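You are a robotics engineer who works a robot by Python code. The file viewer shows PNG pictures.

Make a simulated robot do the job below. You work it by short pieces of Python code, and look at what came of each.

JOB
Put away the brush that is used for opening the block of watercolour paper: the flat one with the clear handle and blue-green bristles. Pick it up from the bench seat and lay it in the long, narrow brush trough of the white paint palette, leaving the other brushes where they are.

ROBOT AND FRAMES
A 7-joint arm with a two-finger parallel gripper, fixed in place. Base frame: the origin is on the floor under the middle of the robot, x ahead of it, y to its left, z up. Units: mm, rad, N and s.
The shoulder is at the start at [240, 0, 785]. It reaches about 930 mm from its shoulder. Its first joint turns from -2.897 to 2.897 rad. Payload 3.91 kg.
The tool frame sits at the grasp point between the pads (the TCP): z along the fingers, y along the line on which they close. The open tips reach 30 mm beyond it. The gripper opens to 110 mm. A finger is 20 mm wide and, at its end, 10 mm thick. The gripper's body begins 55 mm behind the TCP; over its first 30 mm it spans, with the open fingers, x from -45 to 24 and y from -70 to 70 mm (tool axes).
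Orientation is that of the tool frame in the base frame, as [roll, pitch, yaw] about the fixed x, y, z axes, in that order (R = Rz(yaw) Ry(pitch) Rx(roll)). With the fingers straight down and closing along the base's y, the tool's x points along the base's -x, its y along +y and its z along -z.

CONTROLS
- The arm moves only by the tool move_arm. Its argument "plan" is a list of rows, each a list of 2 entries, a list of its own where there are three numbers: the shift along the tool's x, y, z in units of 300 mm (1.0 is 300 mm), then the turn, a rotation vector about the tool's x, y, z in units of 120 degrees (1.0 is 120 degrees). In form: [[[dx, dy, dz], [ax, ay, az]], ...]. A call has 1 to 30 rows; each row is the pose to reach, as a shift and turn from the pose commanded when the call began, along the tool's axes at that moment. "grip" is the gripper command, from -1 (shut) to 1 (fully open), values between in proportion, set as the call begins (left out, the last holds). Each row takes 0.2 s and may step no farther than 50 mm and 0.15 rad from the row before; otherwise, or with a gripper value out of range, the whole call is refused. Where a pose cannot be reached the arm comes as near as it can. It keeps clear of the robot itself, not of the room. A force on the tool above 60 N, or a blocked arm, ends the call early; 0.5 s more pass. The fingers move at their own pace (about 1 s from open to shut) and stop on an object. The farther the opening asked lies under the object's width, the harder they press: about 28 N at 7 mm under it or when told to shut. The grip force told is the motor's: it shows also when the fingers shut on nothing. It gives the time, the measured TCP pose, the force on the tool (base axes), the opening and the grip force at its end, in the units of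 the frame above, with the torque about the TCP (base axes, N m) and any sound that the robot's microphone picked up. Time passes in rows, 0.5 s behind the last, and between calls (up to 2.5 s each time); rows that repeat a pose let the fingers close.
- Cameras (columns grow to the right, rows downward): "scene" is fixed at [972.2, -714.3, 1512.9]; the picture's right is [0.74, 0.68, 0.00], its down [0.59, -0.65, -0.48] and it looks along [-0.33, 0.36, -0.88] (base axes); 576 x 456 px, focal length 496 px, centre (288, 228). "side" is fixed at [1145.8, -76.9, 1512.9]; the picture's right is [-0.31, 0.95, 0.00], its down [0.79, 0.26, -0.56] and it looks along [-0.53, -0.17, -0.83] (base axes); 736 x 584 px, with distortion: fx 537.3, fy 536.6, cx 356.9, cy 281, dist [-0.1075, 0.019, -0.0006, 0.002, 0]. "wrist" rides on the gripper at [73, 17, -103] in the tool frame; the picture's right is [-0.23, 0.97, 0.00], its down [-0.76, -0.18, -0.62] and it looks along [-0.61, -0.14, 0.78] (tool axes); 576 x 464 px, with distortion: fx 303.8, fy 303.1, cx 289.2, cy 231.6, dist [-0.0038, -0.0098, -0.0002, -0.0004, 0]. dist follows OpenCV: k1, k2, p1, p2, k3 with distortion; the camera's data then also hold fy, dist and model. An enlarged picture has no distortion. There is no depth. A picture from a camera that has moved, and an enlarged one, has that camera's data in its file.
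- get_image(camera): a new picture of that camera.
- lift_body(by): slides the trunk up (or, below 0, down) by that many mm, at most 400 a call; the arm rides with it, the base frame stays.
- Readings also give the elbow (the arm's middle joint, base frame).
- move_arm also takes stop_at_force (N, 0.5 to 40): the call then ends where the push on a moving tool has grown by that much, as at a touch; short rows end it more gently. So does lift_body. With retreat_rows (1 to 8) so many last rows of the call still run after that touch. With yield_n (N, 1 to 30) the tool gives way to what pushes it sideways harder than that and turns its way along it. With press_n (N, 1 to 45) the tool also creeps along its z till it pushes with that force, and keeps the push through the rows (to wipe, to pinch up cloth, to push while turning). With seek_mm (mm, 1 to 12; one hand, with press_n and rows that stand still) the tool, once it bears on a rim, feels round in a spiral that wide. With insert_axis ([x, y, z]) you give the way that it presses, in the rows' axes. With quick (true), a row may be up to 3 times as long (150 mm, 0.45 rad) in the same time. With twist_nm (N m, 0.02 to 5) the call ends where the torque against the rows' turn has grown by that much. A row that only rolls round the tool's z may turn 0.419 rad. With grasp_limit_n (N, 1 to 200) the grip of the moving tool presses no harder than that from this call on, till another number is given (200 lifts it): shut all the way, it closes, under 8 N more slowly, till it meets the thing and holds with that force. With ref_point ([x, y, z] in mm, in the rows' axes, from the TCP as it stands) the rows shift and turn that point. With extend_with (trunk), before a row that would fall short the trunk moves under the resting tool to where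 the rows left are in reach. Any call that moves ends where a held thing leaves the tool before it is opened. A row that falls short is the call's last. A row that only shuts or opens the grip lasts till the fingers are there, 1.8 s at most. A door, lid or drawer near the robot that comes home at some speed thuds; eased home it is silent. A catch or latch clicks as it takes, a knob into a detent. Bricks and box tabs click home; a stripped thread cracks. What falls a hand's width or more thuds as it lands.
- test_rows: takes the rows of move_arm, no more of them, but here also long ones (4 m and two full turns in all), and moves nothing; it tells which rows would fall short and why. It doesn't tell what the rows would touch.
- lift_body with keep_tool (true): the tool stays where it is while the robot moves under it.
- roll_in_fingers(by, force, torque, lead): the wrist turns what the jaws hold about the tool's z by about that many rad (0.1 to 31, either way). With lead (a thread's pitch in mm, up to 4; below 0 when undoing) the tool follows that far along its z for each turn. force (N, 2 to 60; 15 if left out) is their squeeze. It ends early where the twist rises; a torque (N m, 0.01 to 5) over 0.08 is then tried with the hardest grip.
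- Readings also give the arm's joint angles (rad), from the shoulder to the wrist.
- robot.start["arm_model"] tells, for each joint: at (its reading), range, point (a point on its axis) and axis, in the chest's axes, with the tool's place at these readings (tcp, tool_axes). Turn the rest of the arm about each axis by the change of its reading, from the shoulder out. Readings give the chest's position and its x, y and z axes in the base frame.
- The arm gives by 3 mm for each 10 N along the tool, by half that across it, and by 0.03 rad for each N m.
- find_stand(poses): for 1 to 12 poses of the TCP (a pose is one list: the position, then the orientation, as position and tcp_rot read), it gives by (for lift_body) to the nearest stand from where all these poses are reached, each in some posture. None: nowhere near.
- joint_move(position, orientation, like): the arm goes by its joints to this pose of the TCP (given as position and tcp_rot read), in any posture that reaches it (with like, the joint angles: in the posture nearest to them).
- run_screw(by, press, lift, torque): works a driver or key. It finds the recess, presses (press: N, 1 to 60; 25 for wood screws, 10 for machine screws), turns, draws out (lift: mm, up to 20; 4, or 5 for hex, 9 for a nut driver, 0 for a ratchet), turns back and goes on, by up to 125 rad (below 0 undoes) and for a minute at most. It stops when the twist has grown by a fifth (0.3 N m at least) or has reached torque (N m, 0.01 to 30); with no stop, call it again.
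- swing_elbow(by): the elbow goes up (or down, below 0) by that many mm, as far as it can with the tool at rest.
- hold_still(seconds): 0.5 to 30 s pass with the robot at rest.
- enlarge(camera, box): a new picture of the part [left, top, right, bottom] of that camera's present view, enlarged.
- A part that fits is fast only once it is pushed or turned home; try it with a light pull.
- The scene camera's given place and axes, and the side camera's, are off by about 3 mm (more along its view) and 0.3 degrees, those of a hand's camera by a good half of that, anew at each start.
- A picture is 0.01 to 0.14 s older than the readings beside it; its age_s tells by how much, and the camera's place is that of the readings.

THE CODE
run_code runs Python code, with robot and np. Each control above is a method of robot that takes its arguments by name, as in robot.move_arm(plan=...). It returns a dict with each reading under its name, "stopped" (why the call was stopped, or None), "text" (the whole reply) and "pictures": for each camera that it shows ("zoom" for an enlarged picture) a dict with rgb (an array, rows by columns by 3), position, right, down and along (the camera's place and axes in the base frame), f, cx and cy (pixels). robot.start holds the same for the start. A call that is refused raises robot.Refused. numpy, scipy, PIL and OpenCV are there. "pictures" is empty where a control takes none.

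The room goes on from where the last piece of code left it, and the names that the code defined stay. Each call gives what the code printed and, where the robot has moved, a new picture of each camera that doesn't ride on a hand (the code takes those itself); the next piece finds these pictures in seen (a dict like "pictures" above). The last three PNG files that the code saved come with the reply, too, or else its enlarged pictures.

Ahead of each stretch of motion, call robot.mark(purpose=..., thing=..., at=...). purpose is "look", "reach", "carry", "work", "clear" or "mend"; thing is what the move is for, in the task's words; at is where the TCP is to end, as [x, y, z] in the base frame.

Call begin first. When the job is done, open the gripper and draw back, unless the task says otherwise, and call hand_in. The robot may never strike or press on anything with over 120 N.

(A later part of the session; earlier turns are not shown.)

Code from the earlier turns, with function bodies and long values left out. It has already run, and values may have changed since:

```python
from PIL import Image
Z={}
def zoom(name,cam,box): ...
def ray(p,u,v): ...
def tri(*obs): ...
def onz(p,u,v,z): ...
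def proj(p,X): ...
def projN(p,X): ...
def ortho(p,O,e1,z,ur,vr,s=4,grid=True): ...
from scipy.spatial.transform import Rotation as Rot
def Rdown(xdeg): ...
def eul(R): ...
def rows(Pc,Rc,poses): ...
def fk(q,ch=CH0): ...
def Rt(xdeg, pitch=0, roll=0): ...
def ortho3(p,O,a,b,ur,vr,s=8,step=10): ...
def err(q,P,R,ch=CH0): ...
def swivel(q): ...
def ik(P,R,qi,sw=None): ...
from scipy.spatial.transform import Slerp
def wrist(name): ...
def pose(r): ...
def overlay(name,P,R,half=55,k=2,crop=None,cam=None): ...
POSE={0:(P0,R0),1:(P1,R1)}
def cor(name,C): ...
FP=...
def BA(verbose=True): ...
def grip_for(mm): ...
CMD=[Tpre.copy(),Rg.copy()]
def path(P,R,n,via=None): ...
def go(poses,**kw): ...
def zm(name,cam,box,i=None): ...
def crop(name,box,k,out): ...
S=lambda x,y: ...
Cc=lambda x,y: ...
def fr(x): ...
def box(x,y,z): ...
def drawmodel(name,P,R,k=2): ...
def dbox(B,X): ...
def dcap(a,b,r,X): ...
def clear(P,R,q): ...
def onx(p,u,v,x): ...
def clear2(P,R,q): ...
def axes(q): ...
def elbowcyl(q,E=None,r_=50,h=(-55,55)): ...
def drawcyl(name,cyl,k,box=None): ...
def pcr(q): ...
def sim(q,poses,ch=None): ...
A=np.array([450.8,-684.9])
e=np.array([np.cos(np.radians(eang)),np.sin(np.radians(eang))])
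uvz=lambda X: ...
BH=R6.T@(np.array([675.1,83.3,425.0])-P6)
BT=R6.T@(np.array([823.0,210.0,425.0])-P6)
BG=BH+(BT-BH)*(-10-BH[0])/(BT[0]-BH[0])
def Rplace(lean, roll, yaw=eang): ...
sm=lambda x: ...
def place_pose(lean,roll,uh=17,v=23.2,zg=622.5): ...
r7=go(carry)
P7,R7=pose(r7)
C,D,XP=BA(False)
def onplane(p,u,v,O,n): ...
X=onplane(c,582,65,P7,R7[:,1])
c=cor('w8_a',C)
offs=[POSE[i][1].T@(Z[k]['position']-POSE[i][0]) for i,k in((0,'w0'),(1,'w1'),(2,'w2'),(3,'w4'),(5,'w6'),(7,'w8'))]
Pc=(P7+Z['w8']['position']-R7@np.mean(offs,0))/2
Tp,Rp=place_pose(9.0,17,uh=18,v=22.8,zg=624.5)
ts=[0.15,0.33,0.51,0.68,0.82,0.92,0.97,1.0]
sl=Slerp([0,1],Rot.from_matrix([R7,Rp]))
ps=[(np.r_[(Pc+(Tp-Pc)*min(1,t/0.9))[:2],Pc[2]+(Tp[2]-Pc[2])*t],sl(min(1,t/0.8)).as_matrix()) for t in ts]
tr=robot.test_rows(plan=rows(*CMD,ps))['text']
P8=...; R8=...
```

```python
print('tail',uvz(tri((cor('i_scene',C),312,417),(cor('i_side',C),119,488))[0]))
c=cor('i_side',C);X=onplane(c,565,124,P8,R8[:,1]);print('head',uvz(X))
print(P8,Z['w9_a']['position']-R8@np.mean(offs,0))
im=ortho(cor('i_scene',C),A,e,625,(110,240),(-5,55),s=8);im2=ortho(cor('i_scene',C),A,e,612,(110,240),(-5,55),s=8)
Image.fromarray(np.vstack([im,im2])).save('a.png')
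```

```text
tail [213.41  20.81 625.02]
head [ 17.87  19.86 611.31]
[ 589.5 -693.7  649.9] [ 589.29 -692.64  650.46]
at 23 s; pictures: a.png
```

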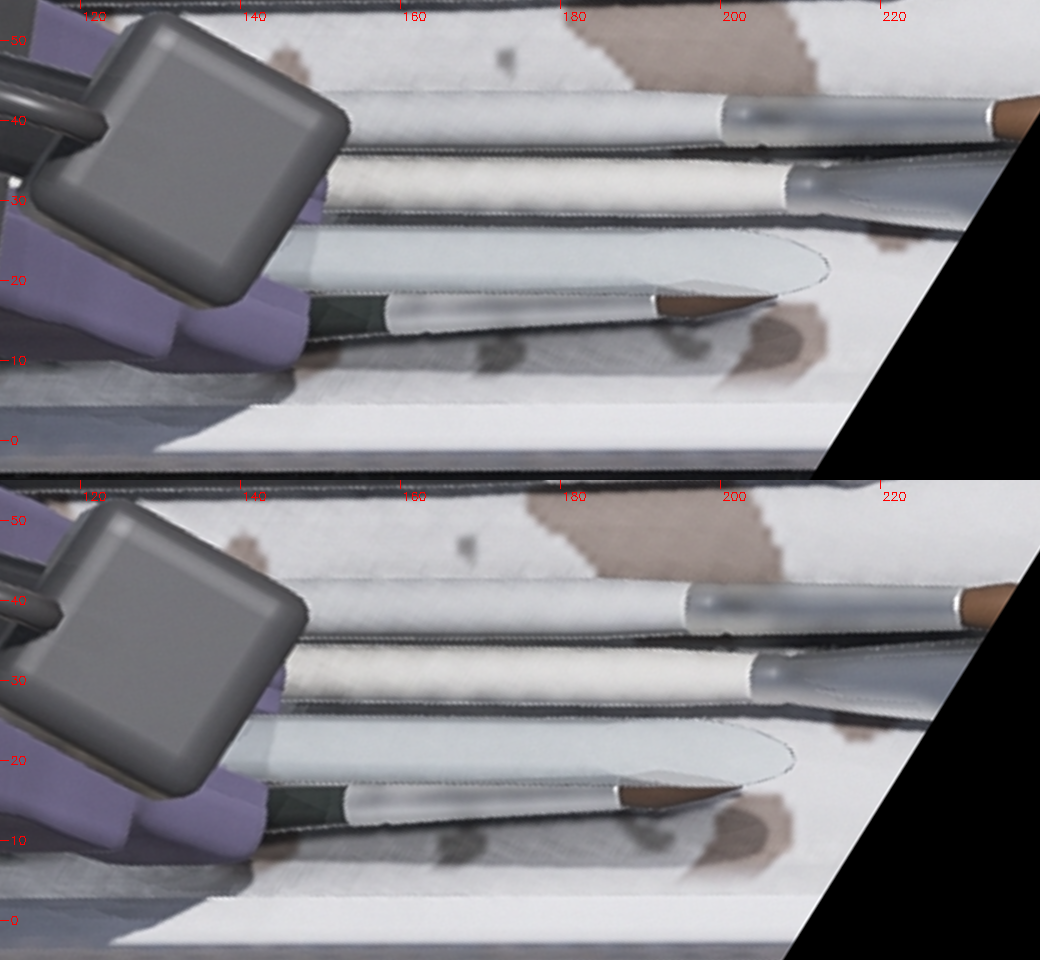

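```python
robot.mark(purpose='clear',thing='flat brush, let go in the brush trough',at=[float(x) for x in P8])
r9=robot.move_arm(plan=[[[0,0,0],[0,0,0]]],grip=grip_for(14));print(r9['text'])
zm('j_scene','scene',[110,295,200,375]);zm('j_side','side',[125,185,220,270]);zm('w10_a','wrist',[190,0,440,202],8)
```

```text
time_s: 23.9
position: [589.3, -693.6, 650.7]
tcp_rot: [2.842, -0.153, -0.249]
force: [0.1, -0.4, 0.6]
mean force: [-0.03, -0.35, 0.51]
ft_torque: [-0.02, -0.02, -0.01]
opening: 13.5
grasp_force: 0.1
joint angles: [0.815, 1.665, 1.613, 0.529, -1.66, -1.297, 2.07]
elbow: [458.0, -285.6, 818.8]
joints allow a turn about the tool's z of: [0.873, -5.061]
trunk travel left (down, up): [-300.0, 382.0]
chest position: [140.2, -0.5, 786.8]
chest axes: [[1.0, 0.0, 0.0001], [0.0, 1.0, -0.0001], [-0.0001, 0.0001, 1.0]]
j_scene (456, 576, 3) {'position': array([ 972.2, -714.3, 1512.9]), 'right': array([0.74, 0.68, 0.  ]), 'down': array([ 0.59, -0.65, -0.48]), 'along': array([-0.33,  0.36, -0.88]), 'f': 2828.9, 'cx': 1046.1, 'cy': -381.9, 'age_s': 0.038}
j_side (582, 736, 3) {'position': array([1145.8,  -76.9, 1512.9]), 'right': array([-0.31,  0.95,  0.  ]), 'down': array([ 0.79,  0.26, -0.56]), 'along': array([-0.53, -0.17, -0.83]), 'f': 3576.4, 'cx': 1620.1, 'cy': 655.9, 'age_s': 0.029}
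w10_a (461, 576, 3) {'position': array([ 647.4, -692.6,  763.3]), 'right': array([-0.49, -0.84,  0.25]), 'down': array([-0.72,  0.55,  0.42]), 'along': array([-0.49,  0.02, -0.87]), 'f': 683.3, 'cx': 228.6, 'cy': 527.3, 'age_s': 0.021}
at 24 s; pictures: scene, side, j_scene.png, j_side.png, w10_a.png
```

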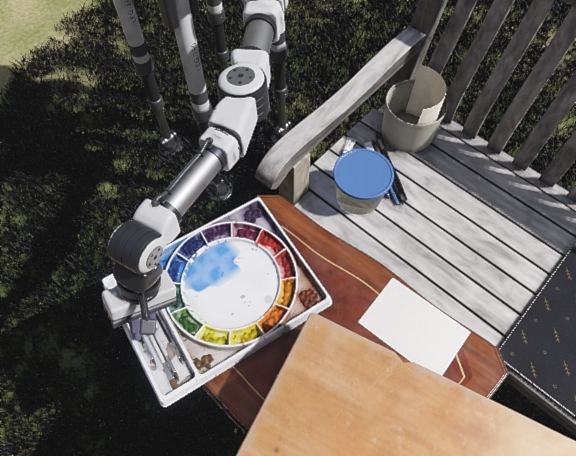

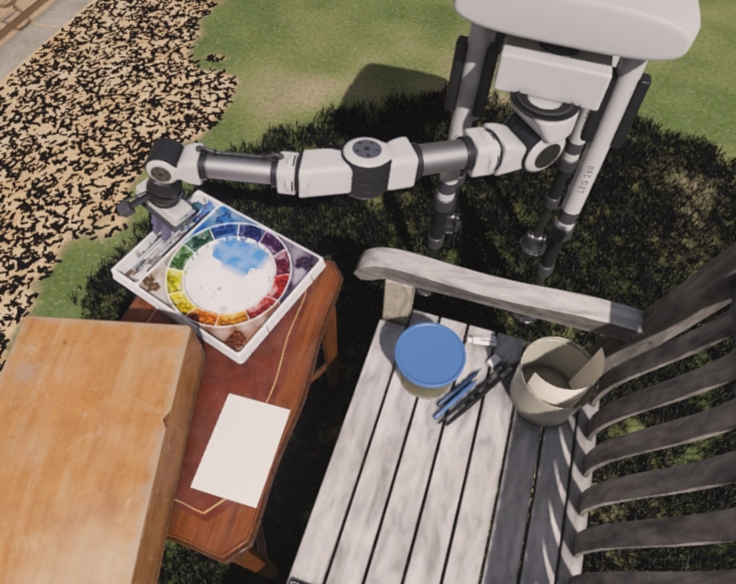

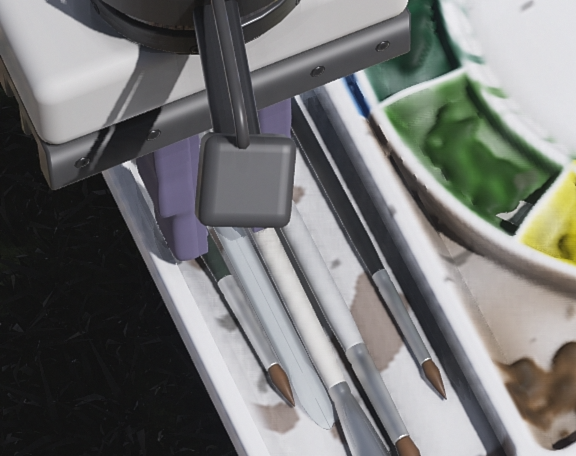

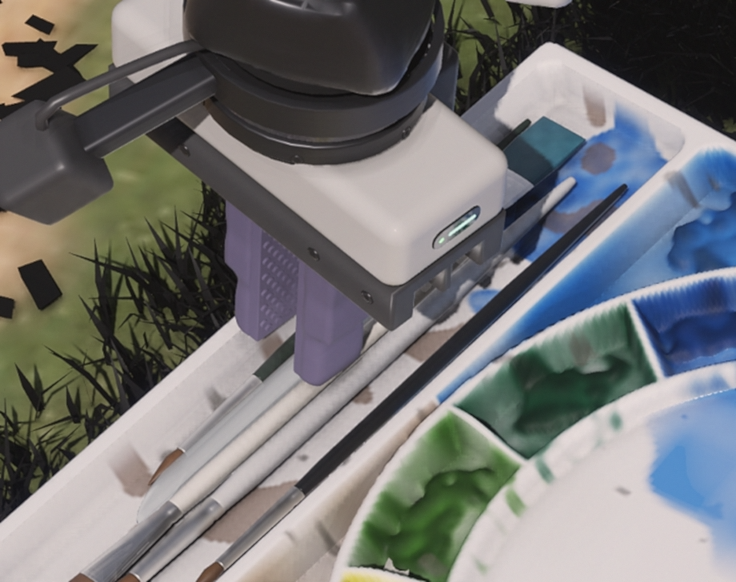

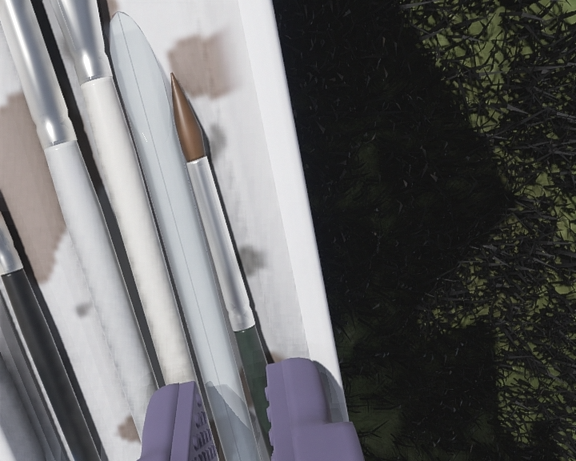

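```python
P9,R9=pose(r9);CMD[:]=[P9.copy(),R9.copy()]
Pend=np.array([520,-560,790.])
robot.mark(purpose='clear',thing='hand away from the palette',at=[float(x) for x in Pend])
up=-R9[:,2]
ra=go([(P9+up*s,R9) for s in(6,20,42)])
Pa=CMD[0].copy();Rend=Rt(-12,-5)
ts=[0.1,0.28,0.5,0.72,0.9,1.0];sl=Slerp([0,1],Rot.from_matrix([R9,Rend]));ctrl=Pa+up*55
rb=go([((1-t)**2*Pa+2*t*(1-t)*ctrl+t*t*Pend,sl(t).as_matrix()) for t in ts],grip=1)
zm('k_scene','scene',[90,255,240,415]);zm('k_side','side',[100,180,240,300]);zm('k_bench','side',[380,300,620,500])
```

```text
time_s: 25.0
position: [585.8, -678.0, 688.9]
tcp_rot: [2.842, -0.153, -0.249]
force: [0.1, 0.5, 1.5]
ft_torque: [0.0, 0.01, 0.03]
opening: 14.0
grasp_force: 0.1
joint angles: [0.738, 1.74, 1.634, 0.667, -1.709, -1.332, 2.005]
elbow: [480.4, -267.0, 841.7]
joints allow a turn about the tool's z of: [0.873, -5.061]
trunk travel left (down, up): [-300.0, 382.0]
chest position: [139.2, 0.3, 784.8]
chest axes: [[1.0, 0.0, -0.0001], [0.0, 1.0, 0.0001], [0.0001, -0.0001, 1.0]]
cmd [ 586.43 -680.08  690.36] [2.842, -0.153, -0.249]
time_s: 26.7
position: [518.5, -558.3, 791.5]
tcp_rot: [3.141, -0.085, -0.215]
force: [0.3, -0.1, -0.4]
ft_torque: [0.02, 0.01, 0.0]
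opening: 110.1
grasp_force: 0.1
joint angles: [0.536, 1.972, 1.587, 1.114, -1.854, -1.719, 1.691]
elbow: [508.3, -200.4, 925.7]
joints allow a turn about the tool's z of: [1.222, -4.712]
trunk travel left (down, up): [-300.0, 382.0]
chest position: [139.1, 0.3, 785.3]
chest axes: [[1.0, 0.0001, 0.0], [-0.0001, 1.0, 0.0001], [0.0, -0.0001, 1.0]]
cmd [ 520. -560.  790.] [3.142, -0.087, -0.209]
k_scene (456, 576, 3) {'position': array([ 972.2, -714.3, 1512.9]), 'right': array([0.74, 0.68, 0.  ]), 'down': array([ 0.59, -0.65, -0.48]), 'along': array([-0.33,  0.36, -0.88]), 'f': 1414.5, 'cx': 638.5, 'cy': -76.9, 'age_s': 0.044}
k_side (582, 736, 3) {'position': array([1145.8,  -76.9, 1512.9]), 'right': array([-0.31,  0.95,  0.  ]), 'down': array([ 0.79,  0.26, -0.56]), 'along': array([-0.53, -0.17, -0.83]), 'f': 2526.1, 'cx': 1268.4, 'cy': 490.1, 'age_s': 0.035}
k_bench (582, 736, 3) {'position': array([1145.8,  -76.9, 1512.9]), 'right': array([-0.31,  0.95,  0.  ]), 'down': array([ 0.79,  0.26, -0.56]), 'along': array([-0.53, -0.17, -0.83]), 'f': 1489.5, 'cx': -44.3, 'cy': -53.0, 'age_s': 0.035}
at 27 s; pictures: scene, side, k_scene.png, k_side.png, k_bench.png
```

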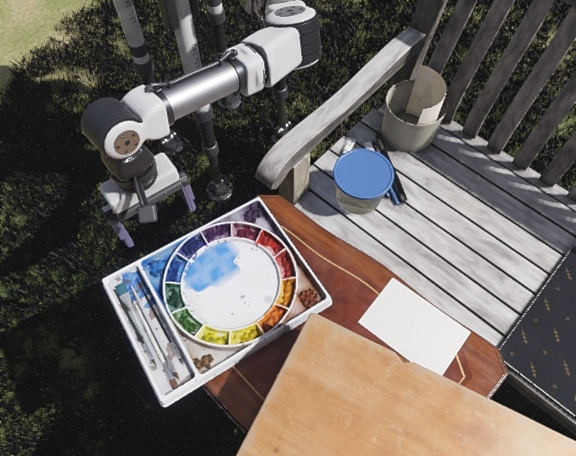

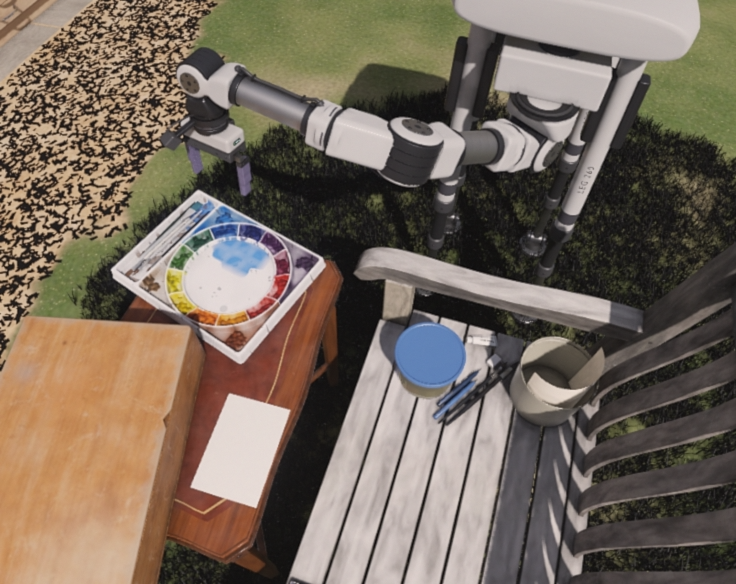

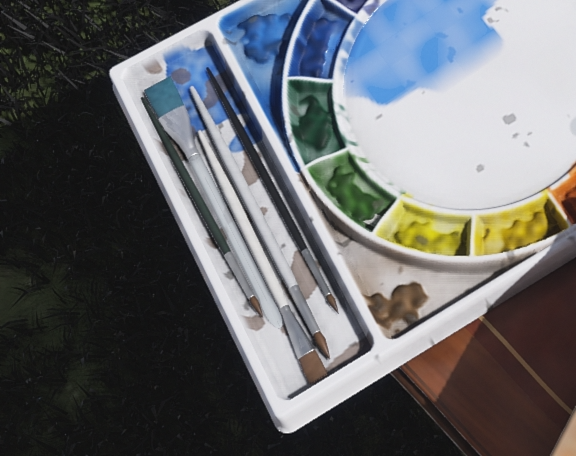

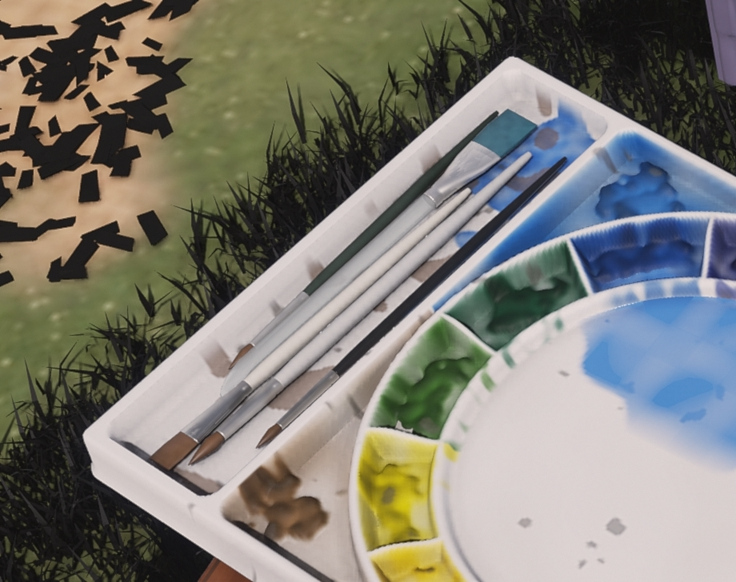

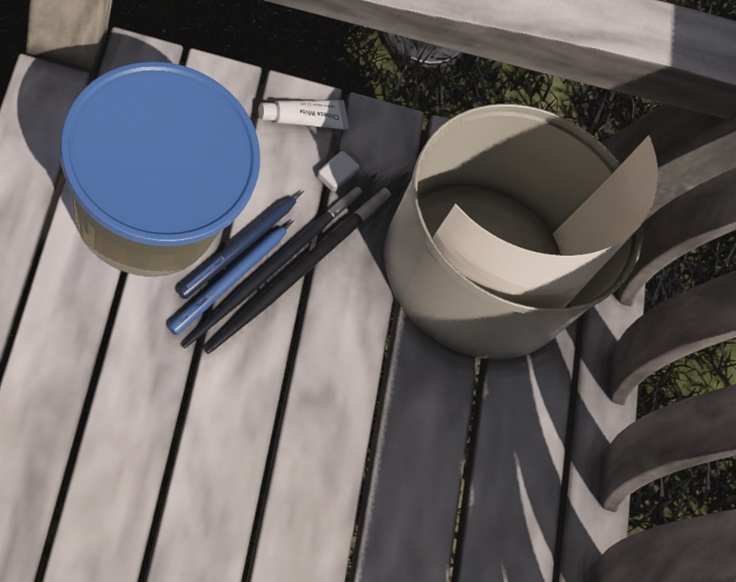

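Request:
hand_in()

```text
Handed in.
```

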